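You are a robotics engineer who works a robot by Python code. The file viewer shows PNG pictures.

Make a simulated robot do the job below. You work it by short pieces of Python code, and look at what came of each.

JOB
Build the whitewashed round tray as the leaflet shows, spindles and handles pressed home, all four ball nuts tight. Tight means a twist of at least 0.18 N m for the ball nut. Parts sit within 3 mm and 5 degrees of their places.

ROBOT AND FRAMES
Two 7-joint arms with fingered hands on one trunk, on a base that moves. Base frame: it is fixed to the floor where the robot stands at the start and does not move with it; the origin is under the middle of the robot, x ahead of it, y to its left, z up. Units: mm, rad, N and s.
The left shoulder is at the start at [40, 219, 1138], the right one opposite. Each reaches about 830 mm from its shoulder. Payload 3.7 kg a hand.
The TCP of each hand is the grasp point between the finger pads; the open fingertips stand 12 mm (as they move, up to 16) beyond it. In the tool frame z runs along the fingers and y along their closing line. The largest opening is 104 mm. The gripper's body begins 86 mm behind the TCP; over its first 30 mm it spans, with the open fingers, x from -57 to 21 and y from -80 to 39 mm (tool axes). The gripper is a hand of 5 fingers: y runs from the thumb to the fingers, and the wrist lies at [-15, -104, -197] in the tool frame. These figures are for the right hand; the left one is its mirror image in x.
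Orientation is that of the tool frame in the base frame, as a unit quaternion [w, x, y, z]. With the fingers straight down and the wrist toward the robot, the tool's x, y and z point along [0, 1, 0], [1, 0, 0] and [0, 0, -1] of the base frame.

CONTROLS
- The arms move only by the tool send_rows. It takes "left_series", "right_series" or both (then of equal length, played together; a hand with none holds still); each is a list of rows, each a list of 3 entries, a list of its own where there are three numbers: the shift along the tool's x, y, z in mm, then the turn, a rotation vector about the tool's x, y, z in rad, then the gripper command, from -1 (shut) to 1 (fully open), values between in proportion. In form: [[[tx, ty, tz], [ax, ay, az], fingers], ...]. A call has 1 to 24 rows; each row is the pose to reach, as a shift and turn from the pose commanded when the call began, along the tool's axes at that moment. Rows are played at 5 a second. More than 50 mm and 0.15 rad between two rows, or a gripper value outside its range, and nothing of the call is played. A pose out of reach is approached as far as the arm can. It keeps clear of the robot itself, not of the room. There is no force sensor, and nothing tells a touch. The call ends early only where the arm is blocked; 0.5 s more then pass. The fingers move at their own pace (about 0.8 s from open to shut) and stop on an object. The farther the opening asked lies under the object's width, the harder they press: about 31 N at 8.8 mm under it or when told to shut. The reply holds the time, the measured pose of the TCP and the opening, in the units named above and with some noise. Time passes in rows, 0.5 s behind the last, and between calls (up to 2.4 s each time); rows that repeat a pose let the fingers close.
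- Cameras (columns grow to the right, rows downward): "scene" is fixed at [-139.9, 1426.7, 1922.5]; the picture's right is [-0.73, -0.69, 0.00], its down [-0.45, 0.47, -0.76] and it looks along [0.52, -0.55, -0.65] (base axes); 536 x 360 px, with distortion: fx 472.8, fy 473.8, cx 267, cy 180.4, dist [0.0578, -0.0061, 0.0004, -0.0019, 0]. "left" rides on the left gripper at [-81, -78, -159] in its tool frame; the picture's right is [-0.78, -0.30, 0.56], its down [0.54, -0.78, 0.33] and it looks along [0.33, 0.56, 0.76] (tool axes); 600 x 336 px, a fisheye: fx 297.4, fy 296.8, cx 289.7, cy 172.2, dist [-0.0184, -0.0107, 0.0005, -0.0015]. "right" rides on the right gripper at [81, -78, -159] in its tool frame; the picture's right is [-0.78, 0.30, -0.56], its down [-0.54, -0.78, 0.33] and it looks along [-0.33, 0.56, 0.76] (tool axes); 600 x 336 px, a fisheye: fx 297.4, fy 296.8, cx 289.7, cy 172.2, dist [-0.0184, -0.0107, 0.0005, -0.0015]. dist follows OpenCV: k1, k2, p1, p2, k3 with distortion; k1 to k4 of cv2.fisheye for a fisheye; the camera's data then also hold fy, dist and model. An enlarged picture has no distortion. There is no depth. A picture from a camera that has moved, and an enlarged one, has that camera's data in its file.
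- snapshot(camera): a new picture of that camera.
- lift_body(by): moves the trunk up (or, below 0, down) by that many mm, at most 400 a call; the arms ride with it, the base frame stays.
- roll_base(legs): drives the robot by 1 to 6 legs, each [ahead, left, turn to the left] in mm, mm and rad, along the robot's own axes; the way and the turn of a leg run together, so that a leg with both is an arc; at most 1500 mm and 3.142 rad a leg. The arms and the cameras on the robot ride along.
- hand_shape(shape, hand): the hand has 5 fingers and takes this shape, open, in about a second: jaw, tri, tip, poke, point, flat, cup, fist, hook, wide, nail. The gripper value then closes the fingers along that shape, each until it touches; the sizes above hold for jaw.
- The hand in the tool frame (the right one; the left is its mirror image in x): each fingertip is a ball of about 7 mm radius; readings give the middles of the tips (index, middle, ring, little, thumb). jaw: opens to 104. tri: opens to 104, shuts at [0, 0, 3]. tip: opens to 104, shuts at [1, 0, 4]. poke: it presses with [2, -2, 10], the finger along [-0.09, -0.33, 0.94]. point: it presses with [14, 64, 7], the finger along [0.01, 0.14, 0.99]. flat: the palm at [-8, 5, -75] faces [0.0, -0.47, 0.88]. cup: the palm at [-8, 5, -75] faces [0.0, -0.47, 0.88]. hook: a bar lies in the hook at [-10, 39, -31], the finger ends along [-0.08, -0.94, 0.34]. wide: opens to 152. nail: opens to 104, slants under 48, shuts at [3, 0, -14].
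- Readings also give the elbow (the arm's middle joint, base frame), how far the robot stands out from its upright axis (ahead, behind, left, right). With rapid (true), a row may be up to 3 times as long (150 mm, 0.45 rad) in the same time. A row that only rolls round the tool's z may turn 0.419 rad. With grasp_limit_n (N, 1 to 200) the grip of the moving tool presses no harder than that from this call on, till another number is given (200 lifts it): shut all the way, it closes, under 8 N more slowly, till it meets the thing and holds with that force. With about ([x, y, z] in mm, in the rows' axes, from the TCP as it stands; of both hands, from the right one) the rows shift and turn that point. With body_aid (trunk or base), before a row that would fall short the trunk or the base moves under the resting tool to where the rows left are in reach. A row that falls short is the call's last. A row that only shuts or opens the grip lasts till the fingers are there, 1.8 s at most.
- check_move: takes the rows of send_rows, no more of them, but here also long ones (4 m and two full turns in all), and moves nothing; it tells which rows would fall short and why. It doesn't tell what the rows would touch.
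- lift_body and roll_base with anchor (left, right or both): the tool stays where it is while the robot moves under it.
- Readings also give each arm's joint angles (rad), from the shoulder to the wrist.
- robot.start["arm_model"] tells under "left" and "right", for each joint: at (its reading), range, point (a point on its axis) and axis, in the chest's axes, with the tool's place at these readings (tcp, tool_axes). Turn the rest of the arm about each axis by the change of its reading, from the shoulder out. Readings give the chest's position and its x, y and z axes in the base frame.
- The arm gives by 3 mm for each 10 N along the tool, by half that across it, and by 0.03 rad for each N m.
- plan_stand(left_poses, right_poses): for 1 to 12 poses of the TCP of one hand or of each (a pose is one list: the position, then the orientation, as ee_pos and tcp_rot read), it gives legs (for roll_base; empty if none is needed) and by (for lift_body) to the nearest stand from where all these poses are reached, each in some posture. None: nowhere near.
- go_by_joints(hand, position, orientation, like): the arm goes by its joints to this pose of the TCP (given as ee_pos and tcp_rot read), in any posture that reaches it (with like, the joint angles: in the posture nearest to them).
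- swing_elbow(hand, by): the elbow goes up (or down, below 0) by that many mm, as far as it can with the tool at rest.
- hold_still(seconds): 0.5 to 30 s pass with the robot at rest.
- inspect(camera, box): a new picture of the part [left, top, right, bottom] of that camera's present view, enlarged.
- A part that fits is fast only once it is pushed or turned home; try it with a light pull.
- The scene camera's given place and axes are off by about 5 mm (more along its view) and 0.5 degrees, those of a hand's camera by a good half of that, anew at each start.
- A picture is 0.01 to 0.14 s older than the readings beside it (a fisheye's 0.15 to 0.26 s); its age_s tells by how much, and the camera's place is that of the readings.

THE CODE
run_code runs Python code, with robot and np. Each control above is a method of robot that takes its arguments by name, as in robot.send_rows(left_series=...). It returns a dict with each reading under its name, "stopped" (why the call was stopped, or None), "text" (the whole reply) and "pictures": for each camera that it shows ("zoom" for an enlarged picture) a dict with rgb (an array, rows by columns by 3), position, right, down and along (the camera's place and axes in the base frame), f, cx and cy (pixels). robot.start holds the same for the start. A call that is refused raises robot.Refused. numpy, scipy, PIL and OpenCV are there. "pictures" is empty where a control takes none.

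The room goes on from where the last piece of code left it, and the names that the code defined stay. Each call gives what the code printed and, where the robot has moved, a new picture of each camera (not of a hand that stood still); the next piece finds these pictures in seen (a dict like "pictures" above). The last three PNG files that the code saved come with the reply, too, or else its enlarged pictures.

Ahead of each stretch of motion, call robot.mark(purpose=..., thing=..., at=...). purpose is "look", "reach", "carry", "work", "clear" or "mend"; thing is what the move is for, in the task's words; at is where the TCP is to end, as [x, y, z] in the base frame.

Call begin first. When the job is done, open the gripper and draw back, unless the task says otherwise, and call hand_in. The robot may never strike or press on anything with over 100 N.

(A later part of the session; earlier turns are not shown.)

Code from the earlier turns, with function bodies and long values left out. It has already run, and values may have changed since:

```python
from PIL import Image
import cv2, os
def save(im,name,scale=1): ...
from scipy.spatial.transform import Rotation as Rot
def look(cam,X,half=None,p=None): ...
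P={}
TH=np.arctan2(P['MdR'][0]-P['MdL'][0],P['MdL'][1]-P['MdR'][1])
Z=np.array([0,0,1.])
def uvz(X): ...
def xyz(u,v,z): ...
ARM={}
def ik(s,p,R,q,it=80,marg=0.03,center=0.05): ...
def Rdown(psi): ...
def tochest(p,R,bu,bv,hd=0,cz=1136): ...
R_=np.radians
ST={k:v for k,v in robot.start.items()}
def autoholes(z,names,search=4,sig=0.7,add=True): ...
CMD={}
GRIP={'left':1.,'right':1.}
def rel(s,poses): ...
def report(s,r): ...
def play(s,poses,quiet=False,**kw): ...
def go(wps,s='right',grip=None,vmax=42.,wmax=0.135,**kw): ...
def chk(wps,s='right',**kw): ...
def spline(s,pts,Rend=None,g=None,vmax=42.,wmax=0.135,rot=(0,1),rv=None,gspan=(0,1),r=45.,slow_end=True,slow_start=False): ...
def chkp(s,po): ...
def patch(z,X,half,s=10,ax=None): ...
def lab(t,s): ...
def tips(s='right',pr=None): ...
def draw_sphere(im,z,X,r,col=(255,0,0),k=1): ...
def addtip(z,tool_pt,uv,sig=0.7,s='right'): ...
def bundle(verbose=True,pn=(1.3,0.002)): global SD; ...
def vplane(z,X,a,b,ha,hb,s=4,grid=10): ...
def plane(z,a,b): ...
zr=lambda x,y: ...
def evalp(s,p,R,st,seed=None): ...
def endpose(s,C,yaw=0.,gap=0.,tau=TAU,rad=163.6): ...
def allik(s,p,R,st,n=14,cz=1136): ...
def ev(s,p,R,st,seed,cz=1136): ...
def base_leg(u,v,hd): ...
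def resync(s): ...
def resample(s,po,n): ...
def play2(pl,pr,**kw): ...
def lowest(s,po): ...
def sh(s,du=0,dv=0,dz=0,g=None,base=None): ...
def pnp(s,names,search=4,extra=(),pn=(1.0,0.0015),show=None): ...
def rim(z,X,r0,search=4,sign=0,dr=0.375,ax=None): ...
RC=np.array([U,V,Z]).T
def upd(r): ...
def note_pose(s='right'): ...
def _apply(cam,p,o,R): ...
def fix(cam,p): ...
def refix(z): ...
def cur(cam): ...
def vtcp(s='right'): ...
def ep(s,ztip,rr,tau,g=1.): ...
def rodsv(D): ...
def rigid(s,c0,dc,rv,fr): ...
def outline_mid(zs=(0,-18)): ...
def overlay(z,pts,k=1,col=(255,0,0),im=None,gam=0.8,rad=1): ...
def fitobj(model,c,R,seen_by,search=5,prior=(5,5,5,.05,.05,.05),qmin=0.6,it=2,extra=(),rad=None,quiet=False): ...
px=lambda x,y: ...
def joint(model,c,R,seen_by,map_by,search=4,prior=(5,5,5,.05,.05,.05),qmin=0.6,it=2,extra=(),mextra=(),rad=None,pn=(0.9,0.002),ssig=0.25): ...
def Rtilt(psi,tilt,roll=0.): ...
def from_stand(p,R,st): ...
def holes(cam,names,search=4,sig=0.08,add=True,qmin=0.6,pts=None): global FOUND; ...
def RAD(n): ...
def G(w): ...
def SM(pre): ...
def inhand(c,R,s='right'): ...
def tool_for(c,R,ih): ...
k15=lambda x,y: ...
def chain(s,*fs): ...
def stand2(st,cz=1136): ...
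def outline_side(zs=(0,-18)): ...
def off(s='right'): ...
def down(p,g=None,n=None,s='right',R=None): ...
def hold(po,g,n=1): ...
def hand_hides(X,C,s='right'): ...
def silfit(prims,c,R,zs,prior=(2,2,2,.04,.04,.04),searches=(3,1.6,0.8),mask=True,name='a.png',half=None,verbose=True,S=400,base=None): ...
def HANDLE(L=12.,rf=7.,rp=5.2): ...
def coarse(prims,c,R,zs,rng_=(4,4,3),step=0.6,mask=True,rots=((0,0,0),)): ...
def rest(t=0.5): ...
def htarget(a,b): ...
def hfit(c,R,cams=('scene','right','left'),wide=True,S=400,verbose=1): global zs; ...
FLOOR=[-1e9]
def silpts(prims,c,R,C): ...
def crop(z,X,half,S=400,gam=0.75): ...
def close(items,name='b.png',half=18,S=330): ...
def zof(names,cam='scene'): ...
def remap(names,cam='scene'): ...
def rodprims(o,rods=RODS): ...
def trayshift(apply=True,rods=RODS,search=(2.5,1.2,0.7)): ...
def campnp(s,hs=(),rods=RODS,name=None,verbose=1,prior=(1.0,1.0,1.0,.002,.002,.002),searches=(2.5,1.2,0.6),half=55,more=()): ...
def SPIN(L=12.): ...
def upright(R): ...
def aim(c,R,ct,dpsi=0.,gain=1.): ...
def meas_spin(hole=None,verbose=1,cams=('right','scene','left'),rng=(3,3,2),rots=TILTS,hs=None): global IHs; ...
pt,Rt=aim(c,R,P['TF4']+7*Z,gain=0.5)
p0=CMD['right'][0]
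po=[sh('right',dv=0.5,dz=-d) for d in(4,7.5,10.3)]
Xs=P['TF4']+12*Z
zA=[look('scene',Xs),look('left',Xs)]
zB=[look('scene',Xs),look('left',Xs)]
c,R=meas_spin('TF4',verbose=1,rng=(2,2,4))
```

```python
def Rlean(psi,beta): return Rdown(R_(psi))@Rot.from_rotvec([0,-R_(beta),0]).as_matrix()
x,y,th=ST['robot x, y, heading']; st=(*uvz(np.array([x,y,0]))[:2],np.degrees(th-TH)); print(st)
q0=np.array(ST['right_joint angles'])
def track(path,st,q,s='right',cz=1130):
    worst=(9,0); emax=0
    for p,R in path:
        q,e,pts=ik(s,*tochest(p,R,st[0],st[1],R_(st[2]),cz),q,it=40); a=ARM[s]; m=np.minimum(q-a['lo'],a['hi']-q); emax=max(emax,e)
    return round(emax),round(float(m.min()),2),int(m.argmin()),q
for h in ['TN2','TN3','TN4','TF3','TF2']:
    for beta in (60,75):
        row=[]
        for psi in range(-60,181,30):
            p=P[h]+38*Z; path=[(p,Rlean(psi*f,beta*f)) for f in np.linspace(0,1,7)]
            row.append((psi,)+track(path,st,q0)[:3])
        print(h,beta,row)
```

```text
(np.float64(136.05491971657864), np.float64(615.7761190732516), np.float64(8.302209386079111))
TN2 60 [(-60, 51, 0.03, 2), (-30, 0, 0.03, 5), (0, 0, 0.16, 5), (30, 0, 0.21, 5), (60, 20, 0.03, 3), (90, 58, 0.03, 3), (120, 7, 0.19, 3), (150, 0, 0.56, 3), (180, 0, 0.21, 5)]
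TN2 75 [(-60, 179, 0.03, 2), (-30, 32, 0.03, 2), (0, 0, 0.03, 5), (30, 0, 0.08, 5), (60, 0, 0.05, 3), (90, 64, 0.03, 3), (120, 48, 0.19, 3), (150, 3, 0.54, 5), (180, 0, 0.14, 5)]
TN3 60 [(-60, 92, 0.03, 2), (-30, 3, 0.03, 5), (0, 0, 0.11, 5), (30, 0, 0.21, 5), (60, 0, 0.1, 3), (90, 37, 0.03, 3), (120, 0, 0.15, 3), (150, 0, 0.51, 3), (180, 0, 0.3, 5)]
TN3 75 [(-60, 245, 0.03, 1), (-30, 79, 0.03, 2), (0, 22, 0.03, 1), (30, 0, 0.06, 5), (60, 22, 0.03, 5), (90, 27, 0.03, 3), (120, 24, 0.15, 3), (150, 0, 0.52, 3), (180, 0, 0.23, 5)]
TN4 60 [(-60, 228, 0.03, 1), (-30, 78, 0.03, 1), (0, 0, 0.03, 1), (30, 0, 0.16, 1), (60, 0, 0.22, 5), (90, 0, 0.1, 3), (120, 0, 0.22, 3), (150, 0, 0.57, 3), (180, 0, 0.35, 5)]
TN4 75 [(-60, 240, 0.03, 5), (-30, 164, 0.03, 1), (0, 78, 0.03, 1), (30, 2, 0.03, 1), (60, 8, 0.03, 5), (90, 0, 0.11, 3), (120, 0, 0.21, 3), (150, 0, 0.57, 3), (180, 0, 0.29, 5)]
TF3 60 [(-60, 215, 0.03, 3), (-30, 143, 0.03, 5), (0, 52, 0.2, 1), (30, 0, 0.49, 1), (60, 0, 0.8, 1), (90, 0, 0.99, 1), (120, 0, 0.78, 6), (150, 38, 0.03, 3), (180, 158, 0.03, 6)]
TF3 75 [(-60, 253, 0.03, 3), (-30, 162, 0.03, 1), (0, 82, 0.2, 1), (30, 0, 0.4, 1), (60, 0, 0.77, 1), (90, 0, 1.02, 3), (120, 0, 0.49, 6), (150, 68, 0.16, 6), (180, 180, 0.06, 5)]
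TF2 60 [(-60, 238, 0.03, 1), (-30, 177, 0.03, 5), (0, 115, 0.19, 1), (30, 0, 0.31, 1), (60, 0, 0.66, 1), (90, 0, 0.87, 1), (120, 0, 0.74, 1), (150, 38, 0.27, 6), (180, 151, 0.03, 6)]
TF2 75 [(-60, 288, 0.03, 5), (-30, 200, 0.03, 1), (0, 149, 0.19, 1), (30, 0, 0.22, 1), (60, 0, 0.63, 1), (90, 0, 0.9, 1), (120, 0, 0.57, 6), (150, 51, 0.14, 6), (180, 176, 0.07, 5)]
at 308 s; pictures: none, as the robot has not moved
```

```python
pk=xyz(655,279,862)
for beta in (35,45,55):
    path=[(pk,Rlean(157*min(1,f*1.3),beta*max(0,f*2-1))) for f in np.linspace(0,1,12)]
    r_=track(path,st,q0); print('pick',beta,r_[:3],r_[3].round(2))
for h in ['TN2','TN3','TN4','TF3','TF2']:
    for beta in (-35,-45):
        row=[]
        for psi in range(-120,181,30):
            p=P[h]+38*Z; path=[(p,Rlean(psi*f,beta*f)) for f in np.linspace(0,1,7)]
            row.append((psi,)+track(path,st,q0)[:3])
        print(h,beta,row)
print(uvz(cur('left')['position']),uvz(cur('scene')['position']))
```

```text
pick 35 (0, 0.05, 5) [ 1.12  0.96 -1.04  0.82  2.03 -1.95 -2.87]
pick 45 (9, 0.03, 6) [ 1.01  0.95 -0.84  0.76  2.03 -1.98 -2.97]
pick 55 (50, 0.03, 6) [ 0.93  0.9  -0.65  0.65  2.01 -1.98 -2.97]
TN2 -35 [(-120, 215, 0.03, 2), (-90, 200, 0.03, 6), (-60, 77, 0.03, 6), (-30, 27, 0.03, 3), (0, 0, 0.09, 3), (30, 0, 0.38, 3), (60, 0, 0.72, 3), (90, 0, 0.44, 5), (120, 0, 0.18, 5), (150, 6, 0.03, 5), (180, 9, 0.03, 5)]
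TN2 -45 [(-120, 254, 0.03, 2), (-90, 483, 0.03, 3), (-60, 47, 0.05, 3), (-30, 56, 0.03, 3), (0, 0, 0.11, 3), (30, 0, 0.45, 3), (60, 0, 0.66, 5), (90, 0, 0.33, 5), (120, 0, 0.05, 5), (150, 40, 0.03, 5), (180, 26, 0.03, 5)]
TN3 -35 [(-120, 187, 0.03, 2), (-90, 145, 0.03, 6), (-60, 117, 0.03, 6), (-30, 0, 0.05, 3), (0, 0, 0.09, 3), (30, 0, 0.34, 3), (60, 0, 0.69, 3), (90, 0, 0.49, 5), (120, 0, 0.21, 5), (150, 6, 0.03, 5), (180, 18, 0.03, 5)]
TN3 -45 [(-120, 235, 0.03, 2), (-90, 489, 0.03, 6), (-60, 48, 0.17, 3), (-30, 23, 0.03, 3), (0, 0, 0.09, 3), (30, 0, 0.4, 3), (60, 0, 0.75, 5), (90, 0, 0.39, 5), (120, 0, 0.08, 5), (150, 53, 0.03, 5), (180, 51, 0.03, 5)]
TN4 -35 [(-120, 169, 0.03, 2), (-90, 118, 0.03, 6), (-60, 100, 0.03, 6), (-30, 0, 0.08, 5), (0, 0, 0.2, 3), (30, 0, 0.42, 3), (60, 0, 0.77, 3), (90, 0, 0.51, 5), (120, 0, 0.19, 5), (150, 41, 0.03, 5), (180, 80, 0.03, 5)]
TN4 -45 [(-120, 216, 0.03, 2), (-90, 501, 0.03, 6), (-60, 41, 0.08, 1), (-30, 0, 0.13, 3), (0, 0, 0.18, 3), (30, 0, 0.47, 3), (60, 0, 0.78, 5), (90, 0, 0.4, 5), (120, 2, 0.03, 5), (150, 148, 0.03, 5), (180, 151, 0.03, 1)]
TF3 -35 [(-120, 67, 0.03, 3), (-90, 0, 0.24, 5), (-60, 0, 0.4, 5), (-30, 0, 0.8, 5), (0, 0, 0.88, 1), (30, 0, 0.28, 3), (60, 94, 0.43, 3), (90, 172, 0.14, 5), (120, 214, 0.03, 3), (150, 231, 0.03, 5), (180, 223, 0.03, 5)]
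TF3 -45 [(-120, 67, 0.03, 1), (-90, 0, 0.17, 1), (-60, 0, 0.47, 1), (-30, 0, 0.82, 1), (0, 0, 0.9, 1), (30, 127, 0.03, 3), (60, 108, 0.03, 3), (90, 192, 0.03, 3), (120, 251, 0.04, 5), (150, 267, 0.03, 5), (180, 246, 0.03, 5)]
TF2 -35 [(-120, 112, 0.03, 1), (-90, 34, 0.03, 1), (-60, 0, 0.39, 5), (-30, 0, 0.7, 1), (0, 0, 0.79, 1), (30, 0, 0.41, 3), (60, 81, 0.03, 3), (90, 167, 0.21, 5), (120, 216, 0.03, 5), (150, 239, 0.03, 5), (180, 231, 0.03, 5)]
TF2 -45 [(-120, 113, 0.03, 1), (-90, 0, 0.09, 1), (-60, 0, 0.37, 1), (-30, 0, 0.69, 1), (0, 0, 0.82, 1), (30, 9, 0.03, 3), (60, 100, 0.05, 3), (90, 187, 0.03, 3), (120, 254, 0.03, 5), (150, 268, 0.03, 5), (180, 254, 0.03, 5)]
[ 366.97 1002.5  1066.31] [ 163.35 1412.72 1911.17]
at 308 s; pictures: none, as the robot has not moved
```

```python
for h in ['TN3','TN4']:
    row=[]
    for psi in range(75,181,15):
        p=P[h]+38*Z; path=[(p,Rlean(psi*min(1,f*1.5),90*max(0,f*1.5-0.5))) for f in np.linspace(0,1,12)]
        row.append((psi,)+track(path,st,q0)[:3])
    print(h,row)
robot.mark(purpose='clear',thing='spindle',at=[float(x) for x in CMD['right'][0]+60*Z])
po=[sh('right',dz=-2.5,g=G(24)),sh('right',dz=-2.5,g=G(35))]
p0=CMD['right'][0]; tgt=P['sS2']+xyz(0.4,0.9,0); tgt[2]=940
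po2=chain('right',po,lambda s:spline(s,[np.r_[p0[:2],1010],xyz(760,330,1000),np.r_[tgt[:2],985],tgt],Rend=Rdown(0),r=40,slow_start=True))
print(np.array([uvz(p) for p,_,_ in po2]).round(0)); chkp('right',po2)
```

```text
TN3 [(75, 15, 0.14, 3), (90, 40, 0.08, 3), (105, 8, 0.11, 3), (120, 0, 0.22, 3), (135, 0, 0.39, 3), (150, 0, 0.33, 6), (165, 0, 0.26, 6), (180, 0, 0.14, 5)]
TN4 [(75, 0, 0.28, 3), (90, 0, 0.19, 3), (105, 0, 0.19, 3), (120, 0, 0.28, 3), (135, 0, 0.43, 3), (150, 0, 0.34, 6), (165, 0, 0.26, 6), (180, 0, 0.16, 6)]
[[ 829.  546.  934.]
 [ 829.  546.  934.]
 [ 829.  546.  944.]
 [ 829.  546.  960.]
 [ 828.  544.  983.]
 [ 823.  527. 1005.]
 [ 811.  492. 1008.]
 [ 800.  455. 1006.]
 [ 788.  417. 1004.]
 [ 776.  380. 1002.]
 [ 765.  343. 1000.]
 [ 757.  305.  994.]
 [ 753.  274.  977.]
 [ 752.  268.  953.]
 [ 752.  268.  940.]]
15 rows: every row is in reach
at 308 s; pictures: scene
```

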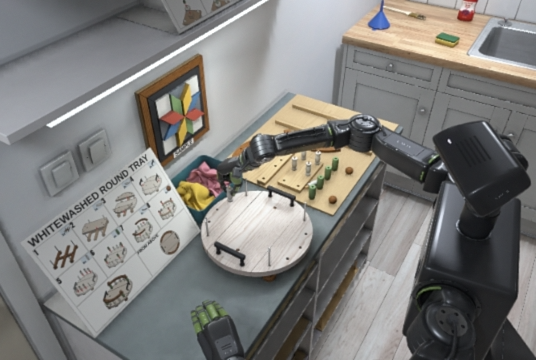

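```python
def go_spindle(n,psi,via,g=G(35),pre=None,zup=1010,off_=(0.3,0.9)):
    p0=CMD['right'][0]; tgt=P[n]+xyz(off_[0],off_[1],0); tgt[2]=901.5
    return chain('right',*([pre] if pre else []),lambda s:spline(s,[np.r_[p0[:2],zup]]+via+[np.r_[tgt[:2],985],tgt],Rend=Rdown(R_(psi)),r=40,slow_start=True,rot=(0.2,0.75),g=g))
def meas_rack(n,hs=None):
    """standing spindle in the hand's frame, by the hand camera (its height is known)"""
    c0=P[n]-49.8*Z; FLOOR[0]=863.6
    zs=[look('right',c0+28*Z,half=55)]
    if hs: pnp('right',hs); zs=[look('right',c0+28*Z,half=55)]
    c,R=coarse(SPIN(),c0,RC,zs,rng_=(3,3,0),mask=False)
    c,R=silfit(SPIN(),c,RC,zs,prior=(2,2,0.3,.005,.005,.001),mask=False,name='a.png')
    ih=inhand(c+35*Z,R)[0]; print('in hand',ih.round(2),'tips',np.array(ST['right_fingertips'])[[0,4]].tolist()); FLOOR[0]=-1e9
    return c,ih
play('right',po)
robot.mark(purpose='reach',thing='spindle',at=[float(x) for x in P['sS2']-12*Z])
po2=go_spindle('sS2',35,[])
print(np.array([uvz(p) for p,_,_ in po2]).round(0))
if chkp('right',po2): play('right',po2)
rest()
c,ih=meas_rack('sS2',hs=['A1','A2','sS5','sS3'])
Xs=P['TF4']+25*Z
close([('scene',Xs),('left',Xs),('scene',P['sS2']-15*Z)],half=40,S=400)
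```

```text
t=309.6 right cmd [828.6 545.6 934.2] psi -0.0 err [ 0.7 -0.3 -0.1] None rot [ 5.  6. -1.] open 36.2 
[[ 829.  546.  944.]
 [ 829.  546.  963.]
 [ 828.  543.  988.]
 [ 821.  518. 1006.]
 [ 810.  479. 1004.]
 [ 799.  439. 1000.]
 [ 788.  399.  997.]
 [ 777.  359.  993.]
 [ 766.  319.  990.]
 [ 756.  281.  979.]
 [ 752.  268.  943.]
 [ 752.  268.  916.]
 [ 752.  268.  902.]]
13 rows: every row is in reach
t=313.3 right cmd [751.9 267.9 901.5] psi 35.0 err [0.3 0.5 0.1] None rot [ 2. -1.  5.] open 36.3 
right pnp n=4 maxres 10.7 tcp [752.6 268.3 900.9] minus cmd [ 0.6  0.4 -0.6] [ 0.2 -0.6 -0.7]
fit [751.72 266.89 863.48] tilt(u,v) mrad [-2.  1.] x-axis deg 0.00 sd [0.26 0.16 0.33] [4. 5. 1.]
in hand [-0.67 -1.49  2.45] tips [[0.3, 23.2, 4.0], [-0.6, -26.8, 3.3]]
at 314 s; pictures: scene, right, a.png, b.png
```

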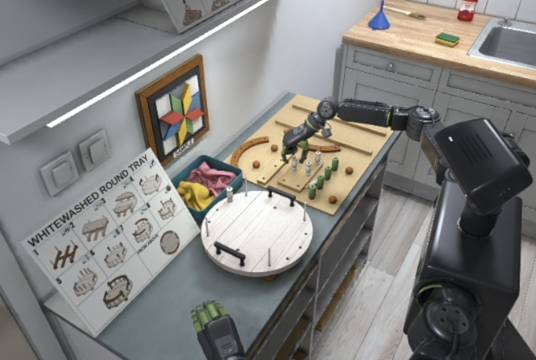

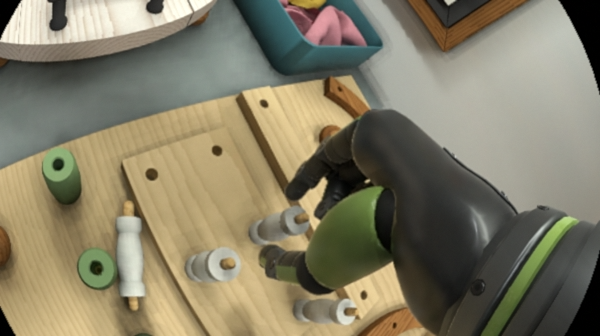

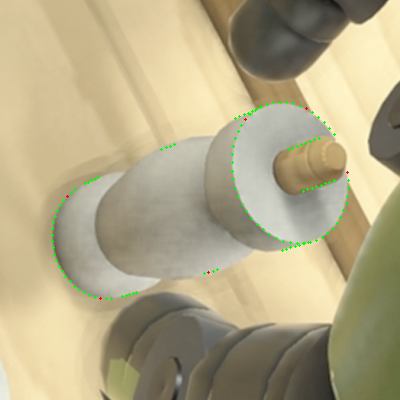

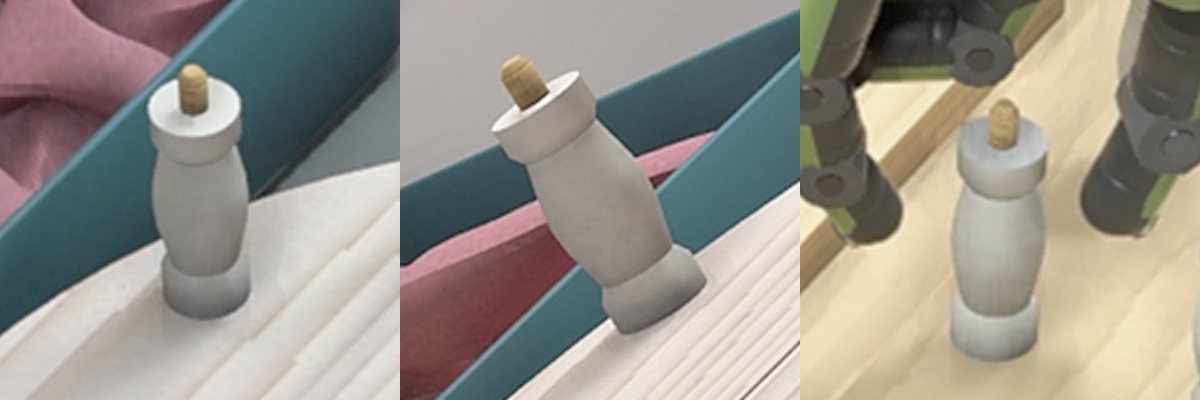

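```python
def seat(h,name='a.png'):
    FLOOR[0]=895.8; c0=P[h].copy(); X=c0+28*Z
    zs=[look('scene',X),look('left',X)]
    c,R=silfit(SPIN(),c0,RC,zs,prior=(2,2,2,.04,.04,.001),searches=(2,1.2,0.6),mask=False,name=name,verbose=0,S=300); FLOOR[0]=-1e9
    print(h,'base - hole',uvz(c-P[h]).round(2),'tilt',(uvz(R[:,2])[:2]*1000).round(0)); return c,R
c_,R_1=seat('TF4'); P['pTF4']=c_+50*R_1[:,2]
zof(['TF3','TF2'])
a=xyz(-0.39,-0.92,0); a/=np.linalg.norm(a); Rf=np.array([np.cross(Z,a),Z,a]).T; cf=xyz(670,315,858.4)
zs=[look('right',cf+24*a,half=50),look('scene',cf+24*a)]
cf,Rf=coarse(SPIN(),cf,Rf,zs[:1],rng_=(4,4,0),mask=False,rots=[(0,0,t) for t in np.arange(-.15,.16,.05)])
cf,Rf=silfit(SPIN(),cf,Rf,zs,prior=(2,2,0.2,.01,.01,.05),mask=False,name='b.png',verbose=2)
print('axis',uvz(Rf[:,2]).round(3),'neck',uvz(cf+38*Rf[:,2]).round(1))
```

```text
TF4 base - hole [ 0.85 -0.4  -1.04] tilt [ 1. -2.]
scene rise, side miss {'TF3': (0.6, 0.1), 'TF2': (0.7, 0.3)}
fit [670.33 316.23 858.88] tilt(u,v) mrad [-431. -901.] x-axis deg -25.51 sd [0.11 0.09 0.23] [12. 10.  4.]
   right {'tp': (16, 0.19), 'tf': (54, -0.04), 'head': (14, -0.22), 'belly': (8, -0.03), 'base': (10, -0.05), 'bb': (26, -0.05), 'pin': (20, -0.1), 'tip': (8, -0.14)}
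   scene {'tp': (3, 0.49), 'tf': (10, -0.23), 'head': (4, 0.08), 'belly': (8, -0.0), 'base': (6, 0.03), 'bb': (26, 0.03), 'pin': (22, 0.11), 'tip': (8, 0.14)}
axis [-0.43 -0.9   0.05] neck [653.9 282.  860.8]
at 314 s; pictures: a.png, b.png
```

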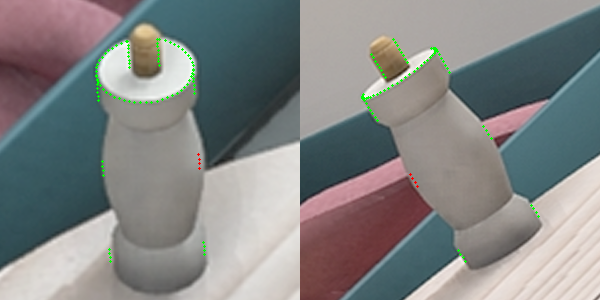

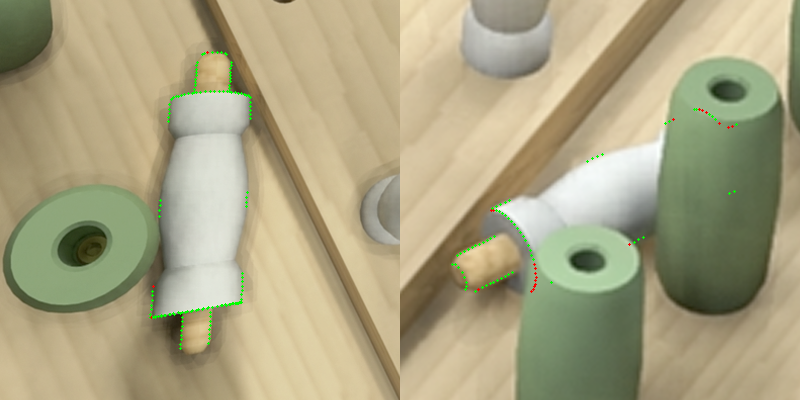

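```python
def pinch_lift(ih,g=G(9),lim=8,lift=(4,11,22,40,62,80),x0=0.3):
    p,Rc=CMD['right']; p1=p+Rc@np.array([ih[0]-x0,ih[1]*0.8,0])
    play('right',[(p1,Rc,G(28)),(p1,Rc,g),(p1,Rc,g)],grasp_limit_n=lim)
    print('tips',np.array(ST['right_fingertips'])[[0,4]].tolist())
    return p1
pinch_lift(ih)
assert 14<ST['right_opening']<19
IHs=(np.array([0.2,-0.3,37.0]),Rdown(R_(35)).T@RC)
remap(['TN2','TN3','TN4','TF3','TF2'])
robot.mark(purpose='carry',thing='spindle',at=[float(x) for x in P['TN2']+38*Z])
p0=CMD['right'][0]; pt=P['TN2']+(37.8+12+7)*Z
po=chain('right',[sh('right',dz=d) for d in(4,11,22)],lambda s:spline(s,[np.r_[p0[:2],1010],xyz(640,440,1042),np.r_[pt[:2],1042],pt],Rend=Rdown(R_(40)),r=45,rot=(0.2,0.7)))
print(np.array([uvz(p) for p,_,_ in po]).round(0)); chkp('right',po)
```

```text
t=315.3 right cmd [751.5 266.4 901.5] psi 35.0 err [ 0.4 -0.3  0.5] None rot [3. 1. 0.] open 15.8 
tips [[0.8, 13.8, 2.8], [0.0, -13.4, 2.1]]
TN2 [-0.   -0.01]; TN3 [ 0.   -0.01]; TN4 [-0.    0.01]; TF3 [ 0.47 -0.44]; TF2 [ 0.69 -0.34]; 
[[ 752.  266.  906.]
 [ 752.  266.  912.]
 [ 752.  266.  924.]
 [ 752.  266.  964.]
 [ 745.  277. 1002.]
 [ 725.  308. 1018.]
 [ 703.  341. 1024.]
 [ 682.  375. 1030.]
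 [ 660.  409. 1036.]
 [ 637.  442. 1041.]
 [ 613.  475. 1042.]
 [ 588.  507. 1042.]
 [ 566.  537. 1029.]
 [ 560.  545.  993.]
 [ 560.  545.  966.]
 [ 560.  545.  952.]]
16 rows: every row is in reach
at 315 s; pictures: scene, right, 1551_zoom.png, 1552_zoom.png, 1553_zoom.png
```

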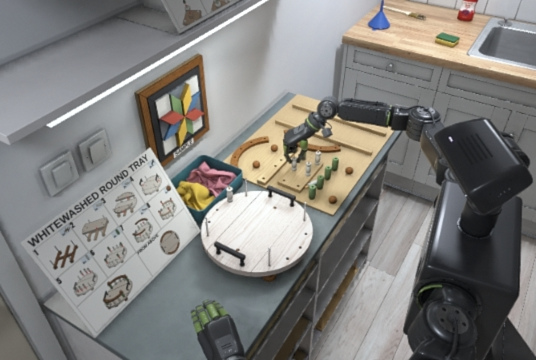

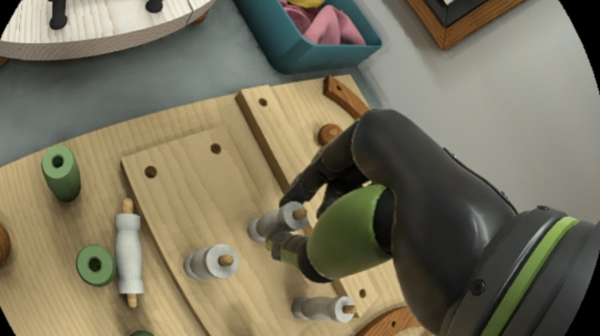

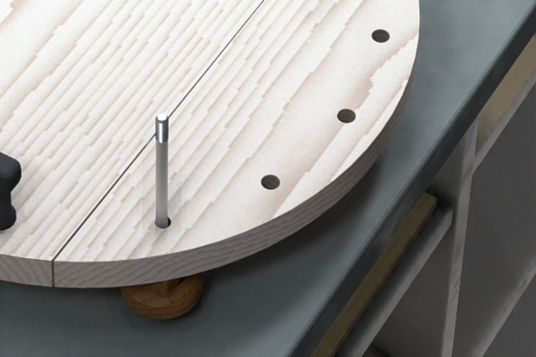

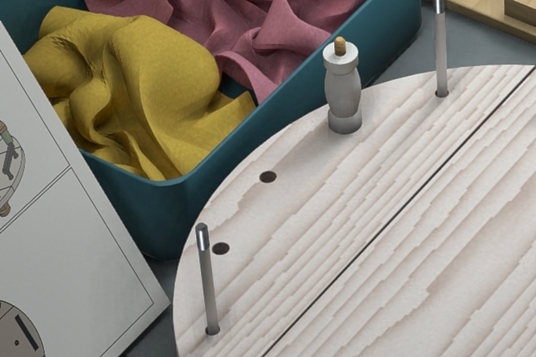

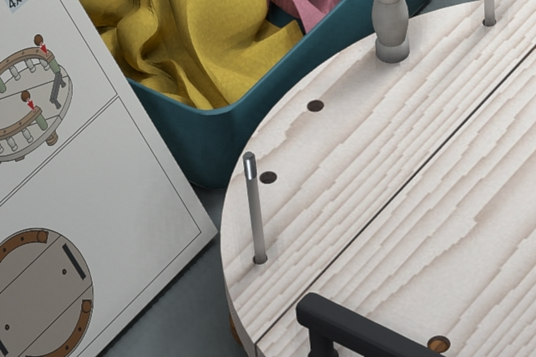

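```python
play('right',po)
rest(); FLOOR[0]=-1e9
c,R=meas_spin('TN2',verbose=2,hs=['TN3','TN4'])
```

```text
t=319.7 right cmd [559.9 544.7 952.4] psi 40.0 err [-0.2 -1.1  1.4] None rot [7. 0. 0.] open 16.5 
right views 4 tcp [560.22 543.42 953.35] minus cmd [ 0.3  -1.3   0.95] [5.1 2.3 0.2]
fit [559.39 543.99 915.36] tilt(u,v) mrad [17. 26.] x-axis deg 5.02 sd [0.13 0.16 0.13] [4. 3. 1.]
   right {'tp': (16, 0.13), 'tf': (49, -0.01), 'head': (14, 0.05), 'belly': (4, 0.33), 'base': (7, 0.0), 'bb': (26, -0.14)}
   scene {'tp': (16, 0.0), 'tf': (44, 0.0), 'head': (14, 0.05), 'belly': (4, -0.07), 'base': (10, -0.12), 'bb': (26, -0.09), 'pin': (4, -0.1), 'tip': (4, -0.47)}
   left {'tp': (16, 0.0), 'tf': (34, 0.08), 'head': (14, -0.26), 'belly': (6, -0.5), 'base': (10, -0.0), 'bb': (26, 0.16), 'pin': (18, -0.08), 'tip': (8, -0.09)}
in hand: grip [1.27 0.75 3.01] tip [ 0.59 -0.7  49.99] open 16.5
pin tip - hole [-0.73 -1.05  7.76] base - hole [-0.54 -0.74 19.76]
at 320 s; pictures: scene, right, a.png
```

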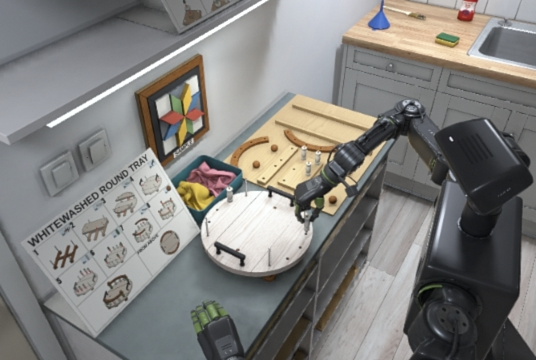

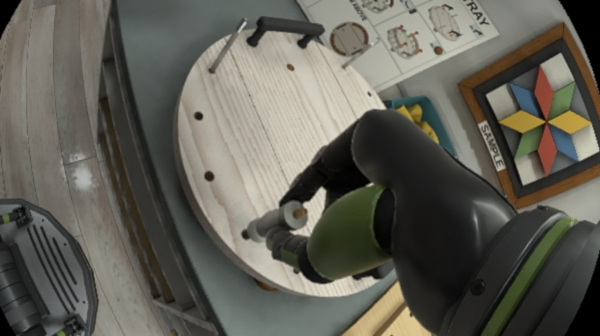

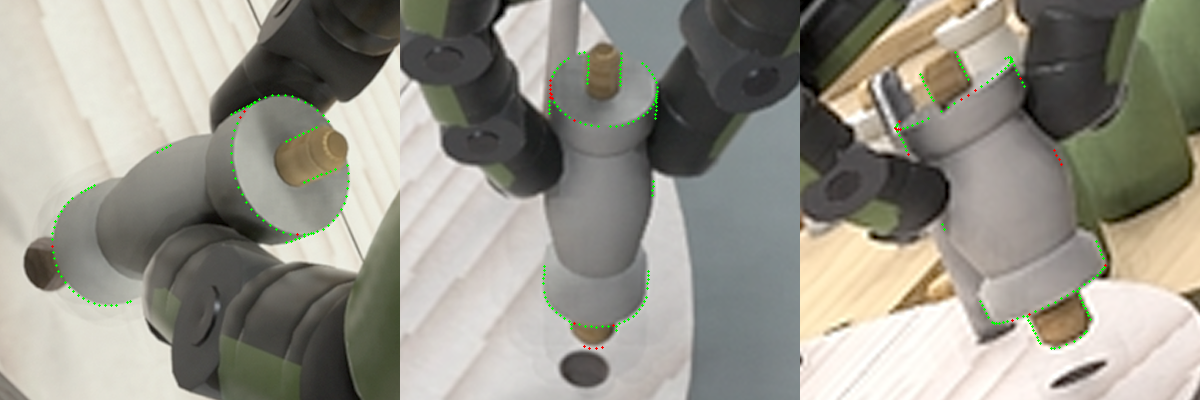

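```python
def enter(h,c,R,depth=5.,gain=0.8,bias=(0,0)):
    pt,Rt=aim(c,R,P[h]+(12-depth)*Z+xyz(bias[0],bias[1],0),gain=gain); p0=CMD['right'][0]; gap=(c-12*R[:,2]-P[h])[2]; g=GRIP['right']
    po=[(np.r_[pt[:2],p0[2]-gap*0.45],Rt,g),(np.r_[pt[:2],p0[2]-gap+0.3],Rt,g),(np.r_[pt[:2],pt[2]+2.2],Rt,g),(pt,Rt,g)]
    play('right',po); rest(); FLOOR[0]=895.7
    return meas_spin(h)
c,R=enter('TN2',c,R)
```

```text
t=321.3 right cmd [560.  544.7 939.7] psi 40.0 err [-0.1 -0.5  0.2] None rot [ 2. -0. -2.] open 16.5 
fit [559.22 545.72 902.39] tilt(u,v) mrad [-7.  6.] x-axis deg 4.95 sd [0.16 0.18 0.14] [4. 4. 1.]
in hand: grip [1.49 0.5  3.19] tip [ 0.6  -0.56 50.17] open 14.2
pin tip - hole [-0.62  0.92 -5.21] base - hole [-0.71  0.99  6.79]
at 322 s; pictures: scene, right, a.png
```

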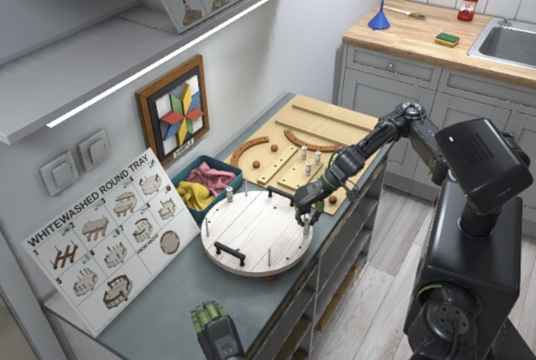

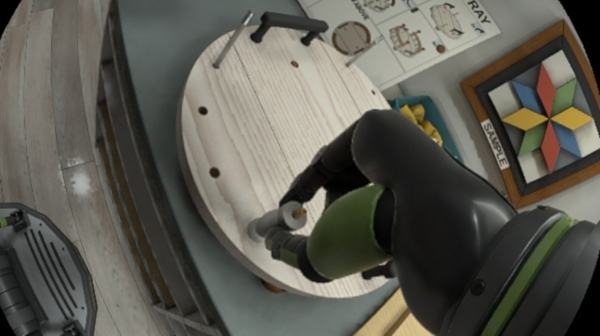

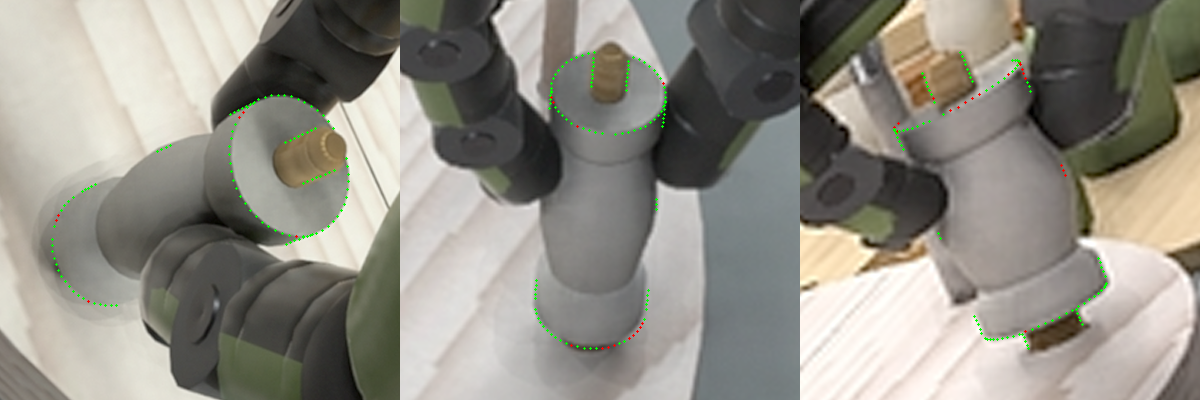

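```python
def press_pull(h,c,over=4.0,pull=6.3,lat=0.5):
    d=(c-P[h]); gap=d[2]; sft=-lat*np.r_[d[:2],0]; p0,R0=CMD['right']; g=GRIP['right']
    robot.mark(purpose='work',thing='spindle',at=[float(x) for x in p0-(gap+over)*Z])
    play('right',[(p0+sft-k*Z,R0,g) for k in(gap*0.6,gap+0.7,gap+over)]); rest()
    Xs=P[h]+22*Z; zA=[look('scene',Xs),look('left',Xs)]; FLOOR[0]=895.7
    print('pressed:'); ca,Ra=meas_spin(h,rng=(2,2,4),verbose=0)
    play('right',[sh('right',dz=pull/2),sh('right',dz=pull)]); rest()
    zB=[look('scene',Xs),look('left',Xs)]
    print('pulled:'); cb,Rb=meas_spin(h,rng=(2,2,5),verbose=0)
    save(np.hstack([crop(z,Xs,36,300) for z in(zA[0],zB[0],zA[1],zB[1])]),'b.png')
press_pull('TN2',c)
```

```text
t=322.7 right cmd [560.3 544.2 928.9] psi 40.0 err [-1.1 -1.1  4.2] None rot [ 4. -4.  0.] open 14.2 
pressed:
in hand: grip [1.47 0.63 2.74] tip [ 1.12 -0.7  49.72] open 14.3
pin tip - hole [ -0.37   0.52 -12.27] base - hole [-0.37  0.51 -0.27]
t=323.8 right cmd [560.3 544.2 935.2] psi 40.0 err [ 0.9 -1.3 -0.7] None rot [1. 3. 0.] open 14.2 
pulled:
in hand: grip [1.81 0.35 3.56] tip [ 1.18 -0.99 50.54] open 14.3
pin tip - hole [ -0.2    0.4  -10.92] base - hole [-0.19  0.48  1.08]
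at 324 s; pictures: scene, right, a.png, b.png
```

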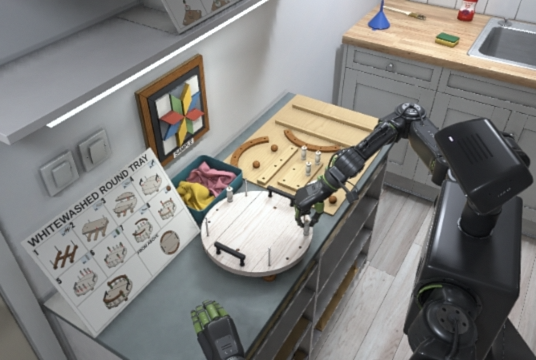

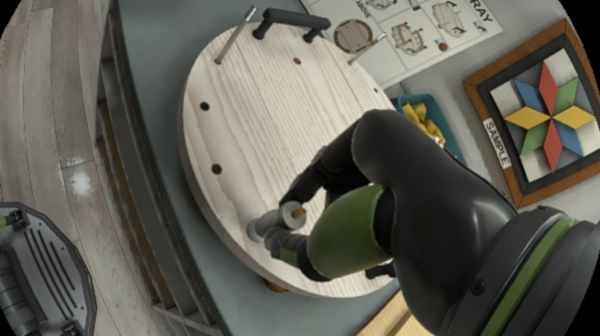

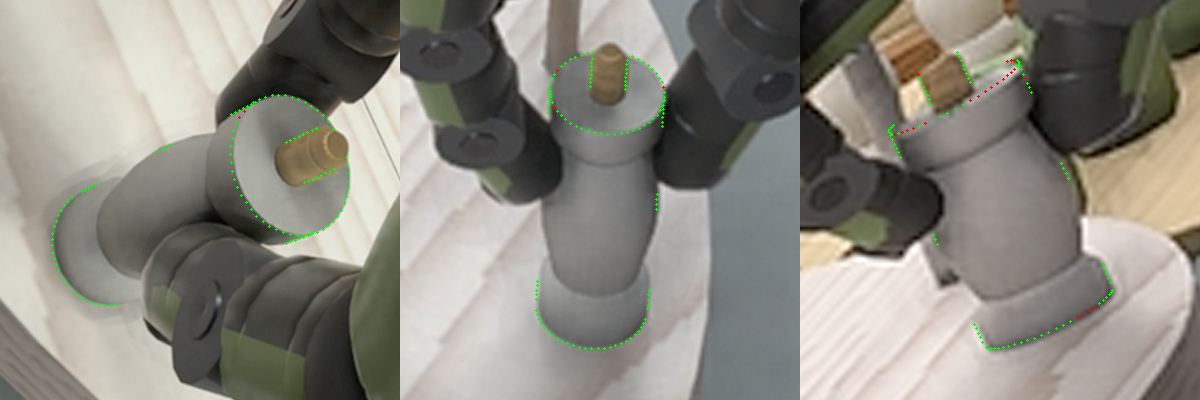

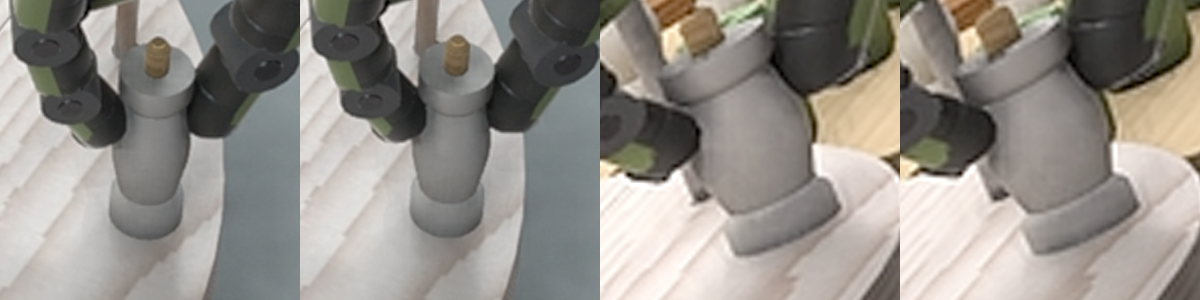

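```python
zof(['TN3','TN4']); zof(['TN3','TN4'],cam='left')
im=np.array(Image.open('b.png')).astype(np.float32).mean(2)
def flow(a,b,box):
    x0,y0,x1,y1=box; w=np.eye(2,3,dtype=np.float32)
    m=np.zeros(a.shape,np.uint8); m[y0:y1,x0:x1]=255
    cc,w=cv2.findTransformECC(a[y0:y1,x0:x1].copy(),b.copy(),np.array([[1,0,x0],[0,1,y0]],np.float32),cv2.MOTION_TRANSLATION,(3,80,1e-6),None,3)
    return round(cc,3),(w[:,2]-[x0,y0]).round(2)
A,B=im[:,0:300],im[:,300:600]
print('scene: spindle',flow(A,B,(112,150,180,225)),'plank',flow(A,B,(10,180,100,290)),'edge',flow(A,B,(185,170,240,290)),'px/mm',300/72)
A,B=im[:,600:900],im[:,900:1200]
print('left: spindle',flow(A,B,(135,150,215,235)),'plank',flow(A,B,(10,200,110,290)),'edge',flow(A,B,(240,130,295,290)))
close([('scene',P['TN2']),('left',P['TN2'])],half=16,S=400)
```

```text
scene rise, side miss {'TN3': (0.5, 0.0), 'TN4': (0.4, 0.2)}
left rise, side miss {'TN4': (-0.6, 0.1)}
scene: spindle (0.991, array([ 0.38, -1.85])) plank (0.996, array([ 0.57, -1.38])) edge (0.998, array([ 0.82, -2.13])) px/mm 4.166666666666667
left: spindle (0.976, array([-2.16, -1.93])) plank (0.974, array([-1.38, -1.96])) edge (0.966, array([-1.35, -2.16]))
at 324 s; pictures: b.png
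```

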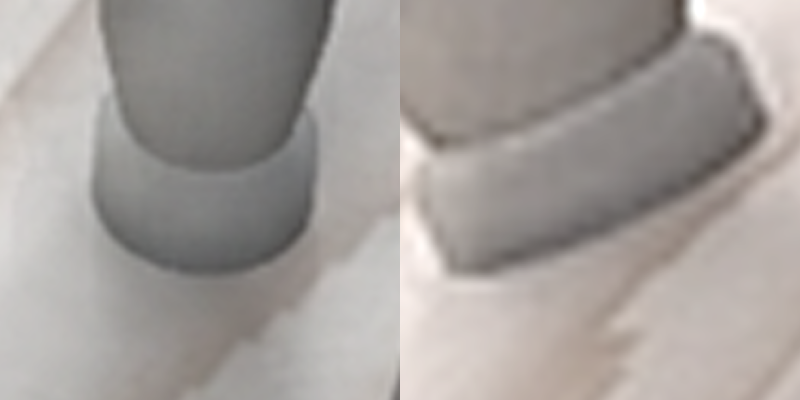

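```python
def let_go(thing,dz=-2.5,w=35):
    robot.mark(purpose='clear',thing=thing,at=[float(x) for x in CMD['right'][0]+60*Z])
    play('right',[sh('right',dz=dz,g=G((w+14)/2)),sh('right',dz=dz,g=G(w))],quiet=True)
def press_pull(h,c,over=4.0,pull=6.5,lat=0.5):
    d=(c-P[h]); gap=d[2]; sft=-lat*np.r_[d[:2],0]; p0,R0=CMD['right']; g=GRIP['right']
    robot.mark(purpose='work',thing='spindle',at=[float(x) for x in p0-(gap+over)*Z])
    play('right',[(p0+sft-k*Z,R0,g) for k in(gap*0.6,gap+0.7,gap+over)]); rest()
    Xs=P[h]+8*Z; zA=[look('scene',Xs),look('left',Xs)]; FLOOR[0]=895.7
    print('pressed:'); ca,Ra=meas_spin(h,rng=(2,2,4),verbose=0)
    play('right',[sh('right',dz=pull/2),sh('right',dz=pull)]); rest()
    zB=[look('scene',Xs),look('left',Xs)]
    print('pulled:'); cb,Rb=meas_spin(h,rng=(2,2,5),verbose=0)
    ims=[crop(z,Xs,30,300) for z in(zA[0],zB[0],zA[1],zB[1])]; save(np.hstack(ims),'b.png'); gi=[i.astype(np.float32).mean(2) for i in ims]
    for k,nm in((0,'scene'),(2,'left')):
        try: print(nm,'px (5/mm): spindle',flow(gi[k],gi[k+1],(110,100,190,175)),'plank',flow(gi[k],gi[k+1],(20,215,280,290)))
        except Exception as e: print('flow failed')
let_go('spindle')
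robot.mark(purpose='reach',thing='spindle',at=[float(x) for x in P['sS5']-12*Z])
po2=go_spindle('sS5',0,[])
print(np.array([uvz(p) for p,_,_ in po2]).round(0))
if chkp('right',po2): play('right',po2)
rest()
c,ih=meas_rack('sS5')
seat('TN2',name='b.png')
remap(['TN3','TN4','TF3','TF2'])
```

```text
[[ 560.  544.  942.]
 [ 560.  544.  960.]
 [ 561.  543.  984.]
 [ 570.  524. 1006.]
 [ 587.  490. 1005.]
 [ 605.  454. 1002.]
 [ 623.  418.  999.]
 [ 640.  382.  995.]
 [ 658.  347.  992.]
 [ 676.  311.  989.]
 [ 692.  278.  976.]
 [ 697.  268.  941.]
 [ 697.  268.  915.]
 [ 697.  268.  902.]]
14 rows: every row is in reach
t=329.4 right cmd [697.  268.1 901.5] psi -0.0 err [-0.7 -1.6 -0.2] None rot [5. 4. 0.] open 36.0 
fit [696.62 267.52 862.59] tilt(u,v) mrad [ 1. -0.] x-axis deg 0.00 sd [0.77 0.75 1.34] [5. 5. 1.]
in hand [ 0.11 -0.01  3.98] tips [[0.2, 25.3, 4.2], [0.3, -26.1, 3.1]]
TN2 base - hole [ 0.28 -0.11  0.08] tilt [-6. 12.]
TN3 [0.06 0.09]; TN4 [0.06 0.09]; TF3 [0.01 0.  ]; TF2 [ 0.01 -0.02];
at 330 s; pictures: scene, right, a.png, b.png
```

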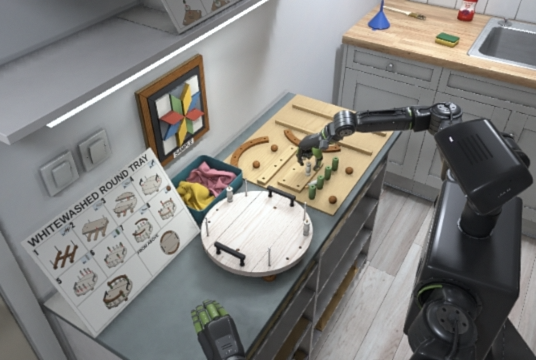

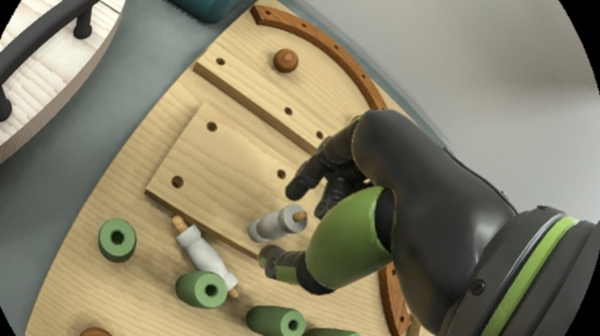

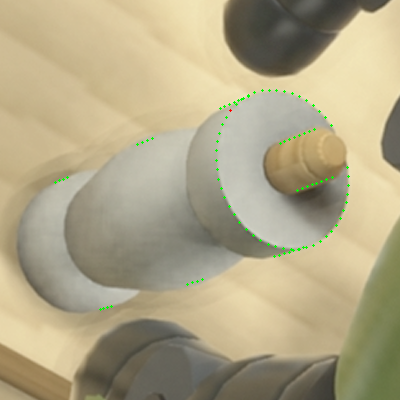

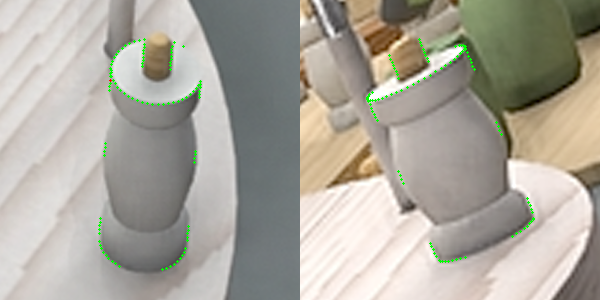

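```python
def meas_rack(n):
    """standing spindle in the hand's frame, by the hand camera (its height is known)"""
    c0=P[n]-49.8*Z; FLOOR[0]=860
    zs=[look('right',c0+28*Z,half=55)]; pr=[q for q in SPIN() if q[0] not in('pin','tip')]
    c,R=coarse(pr,c0,RC,zs,rng_=(3,3,0),mask=False)
    c,R=silfit(pr,c,RC,zs,prior=(2,2,0.3,.005,.005,.001),mask=False,name='a.png',base=(c0,RC))
    ih=inhand(c+35*Z,R)[0]; print('in hand',ih.round(2),'tips',np.array(ST['right_fingertips'])[[0,4]].tolist()); FLOOR[0]=-1e9
    return c,ih
c,ih=meas_rack('sS5')
def carry_spin(h,psi0,psi,hs,via=None):
    global IHs
    assert 13<ST['right_opening']<19
    IHs=(np.array([0.2,-0.3,37.0]),Rdown(R_(psi0)).T@RC)
    robot.mark(purpose='carry',thing='spindle',at=[float(x) for x in P[h]+38*Z])
    p0=CMD['right'][0]; pt=P[h]+(37.8+12+6.5)*Z; mid=p0+(pt-p0)*0.45; mid[2]=1042
    po=chain('right',[sh('right',dz=d) for d in(4,11,22)],lambda s:spline(s,[np.r_[p0[:2],1010],mid,np.r_[pt[:2],1044],pt],Rend=Rdown(R_(psi)),r=45,rot=(0.2,0.7)))
    print(np.array([uvz(p) for p,_,_ in po]).round(0).tolist())
    assert chkp('right',po)
    play('right',po); rest(); FLOOR[0]=-1e9
    return meas_spin(h,verbose=1,hs=hs)
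pinch_lift(ih)
c,R=carry_spin('TF3',0,0,['TF2'])
```

```text
fit [696.91 267.24 862.1 ] tilt(u,v) mrad [ 0. -0.] x-axis deg -0.00 sd [0.41 0.41 0.93] [4. 4. 1.]
in hand [-0.17  0.27  4.46] tips [[0.2, 25.3, 4.2], [0.3, -26.1, 3.1]]
t=332.4 right cmd [697.2 267.7 901.5] psi -0.0 err [-1.  -1.1  0. ] None rot [5. 4. 0.] open 12.8 
tips [[0.9, 11.2, 4.3], [0.3, -15.2, 2.9]]
Traceback (most recent call last):
  File "code146", line 23, in <module>
    c,R=carry_spin('TF3',0,0,['TF2'])
        ~~~~~~~~~~^^^^^^^^^^^^^^^^^^^
  File "code146", line 13, in carry_spin
    assert 13<ST['right_opening']<19
           ^^^^^^^^^^^^^^^^^^^^^^^^^
AssertionError
at 332 s; pictures: scene, right, a.png
```

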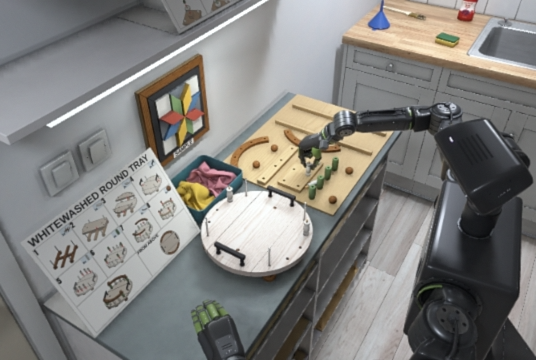

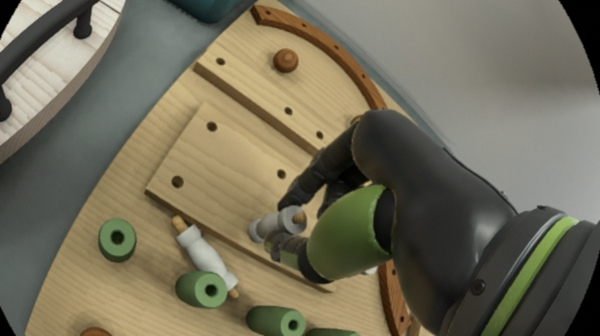

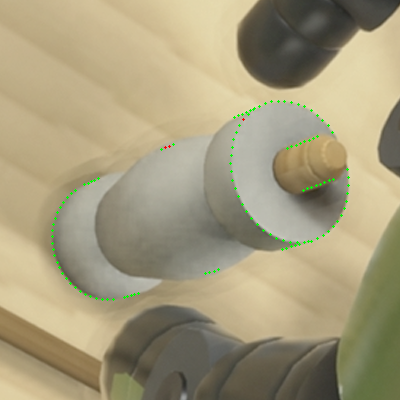

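```python
rest(); print(np.array(ST['right_fingertips'])[[0,4]].tolist(),ST['right_opening'])
X=P['sS5']-20*Z
close([('scene',X),('right',X)],half=35,S=500)
```

```text
[[0.9, 11.2, 4.3], [0.3, -15.2, 2.9]] 12.8
at 333 s; pictures: scene, b.png
```

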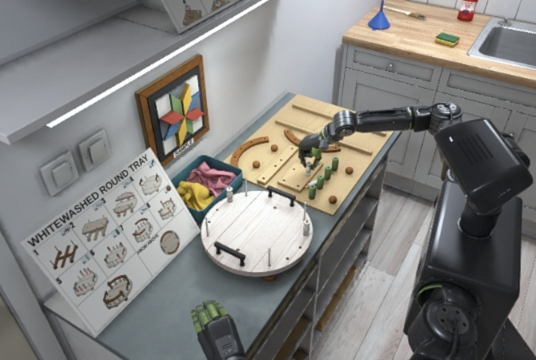

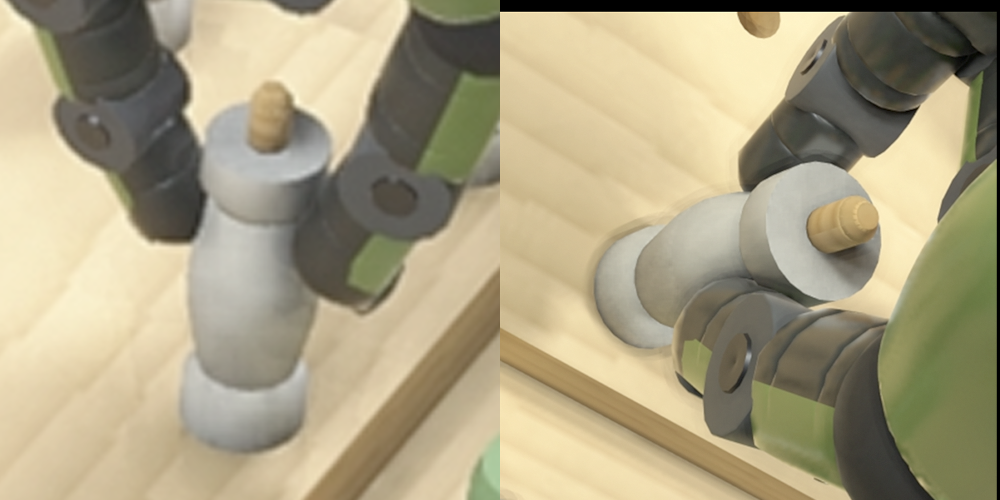

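```python
def carry_spin(h,psi0,psi,hs,ih0=(0.2,-0.3,37.0)):
    global IHs
    assert 11<ST['right_opening']<19
    IHs=(np.array(ih0),Rdown(R_(psi0)).T@RC)
    robot.mark(purpose='carry',thing='spindle',at=[float(x) for x in P[h]+38*Z])
    p0=CMD['right'][0]; pt=P[h]+(37.8+12+7)*Z; mid=p0+(pt-p0)*0.45; mid[2]=1042
    po=chain('right',[sh('right',dz=d) for d in(4,11,22)],lambda s:spline(s,[np.r_[p0[:2],1010],mid,np.r_[pt[:2],1044],pt],Rend=Rdown(R_(psi)),r=45,rot=(0.2,0.7)))
    assert chkp('right',po)
    play('right',po); rest(); FLOOR[0]=-1e9
    return meas_spin(h,verbose=1,hs=hs,rng=(4,4,3))
c,R=carry_spin('TF3',0,0,['TF2'],ih0=(0.2,0,38.0))
```

```text
17 rows: every row is in reach
t=337.4 right cmd [840.5 597.7 952.3] psi -0.0 err [-0.8 -1.1  1.3] None rot [-0. -3.  2.] open 14.1 
right views 3 tcp [839.92 596.74 953.32] minus cmd [-0.57 -0.92  0.97] [-0.6 -2.   1.7]
fit [838.75 597.78 915.39] tilt(u,v) mrad [16. -7.] x-axis deg 0.10 sd [0.27 0.25 0.2 ] [5. 5. 1.]
in hand: grip [ 0.81 -0.62  2.93] tip [ 1.15 -1.45 49.92] open 14.1
pin tip - hole [-1.92  0.2   7.85] base - hole [-1.73  0.12 19.84]
at 338 s; pictures: scene, right, a.png
```

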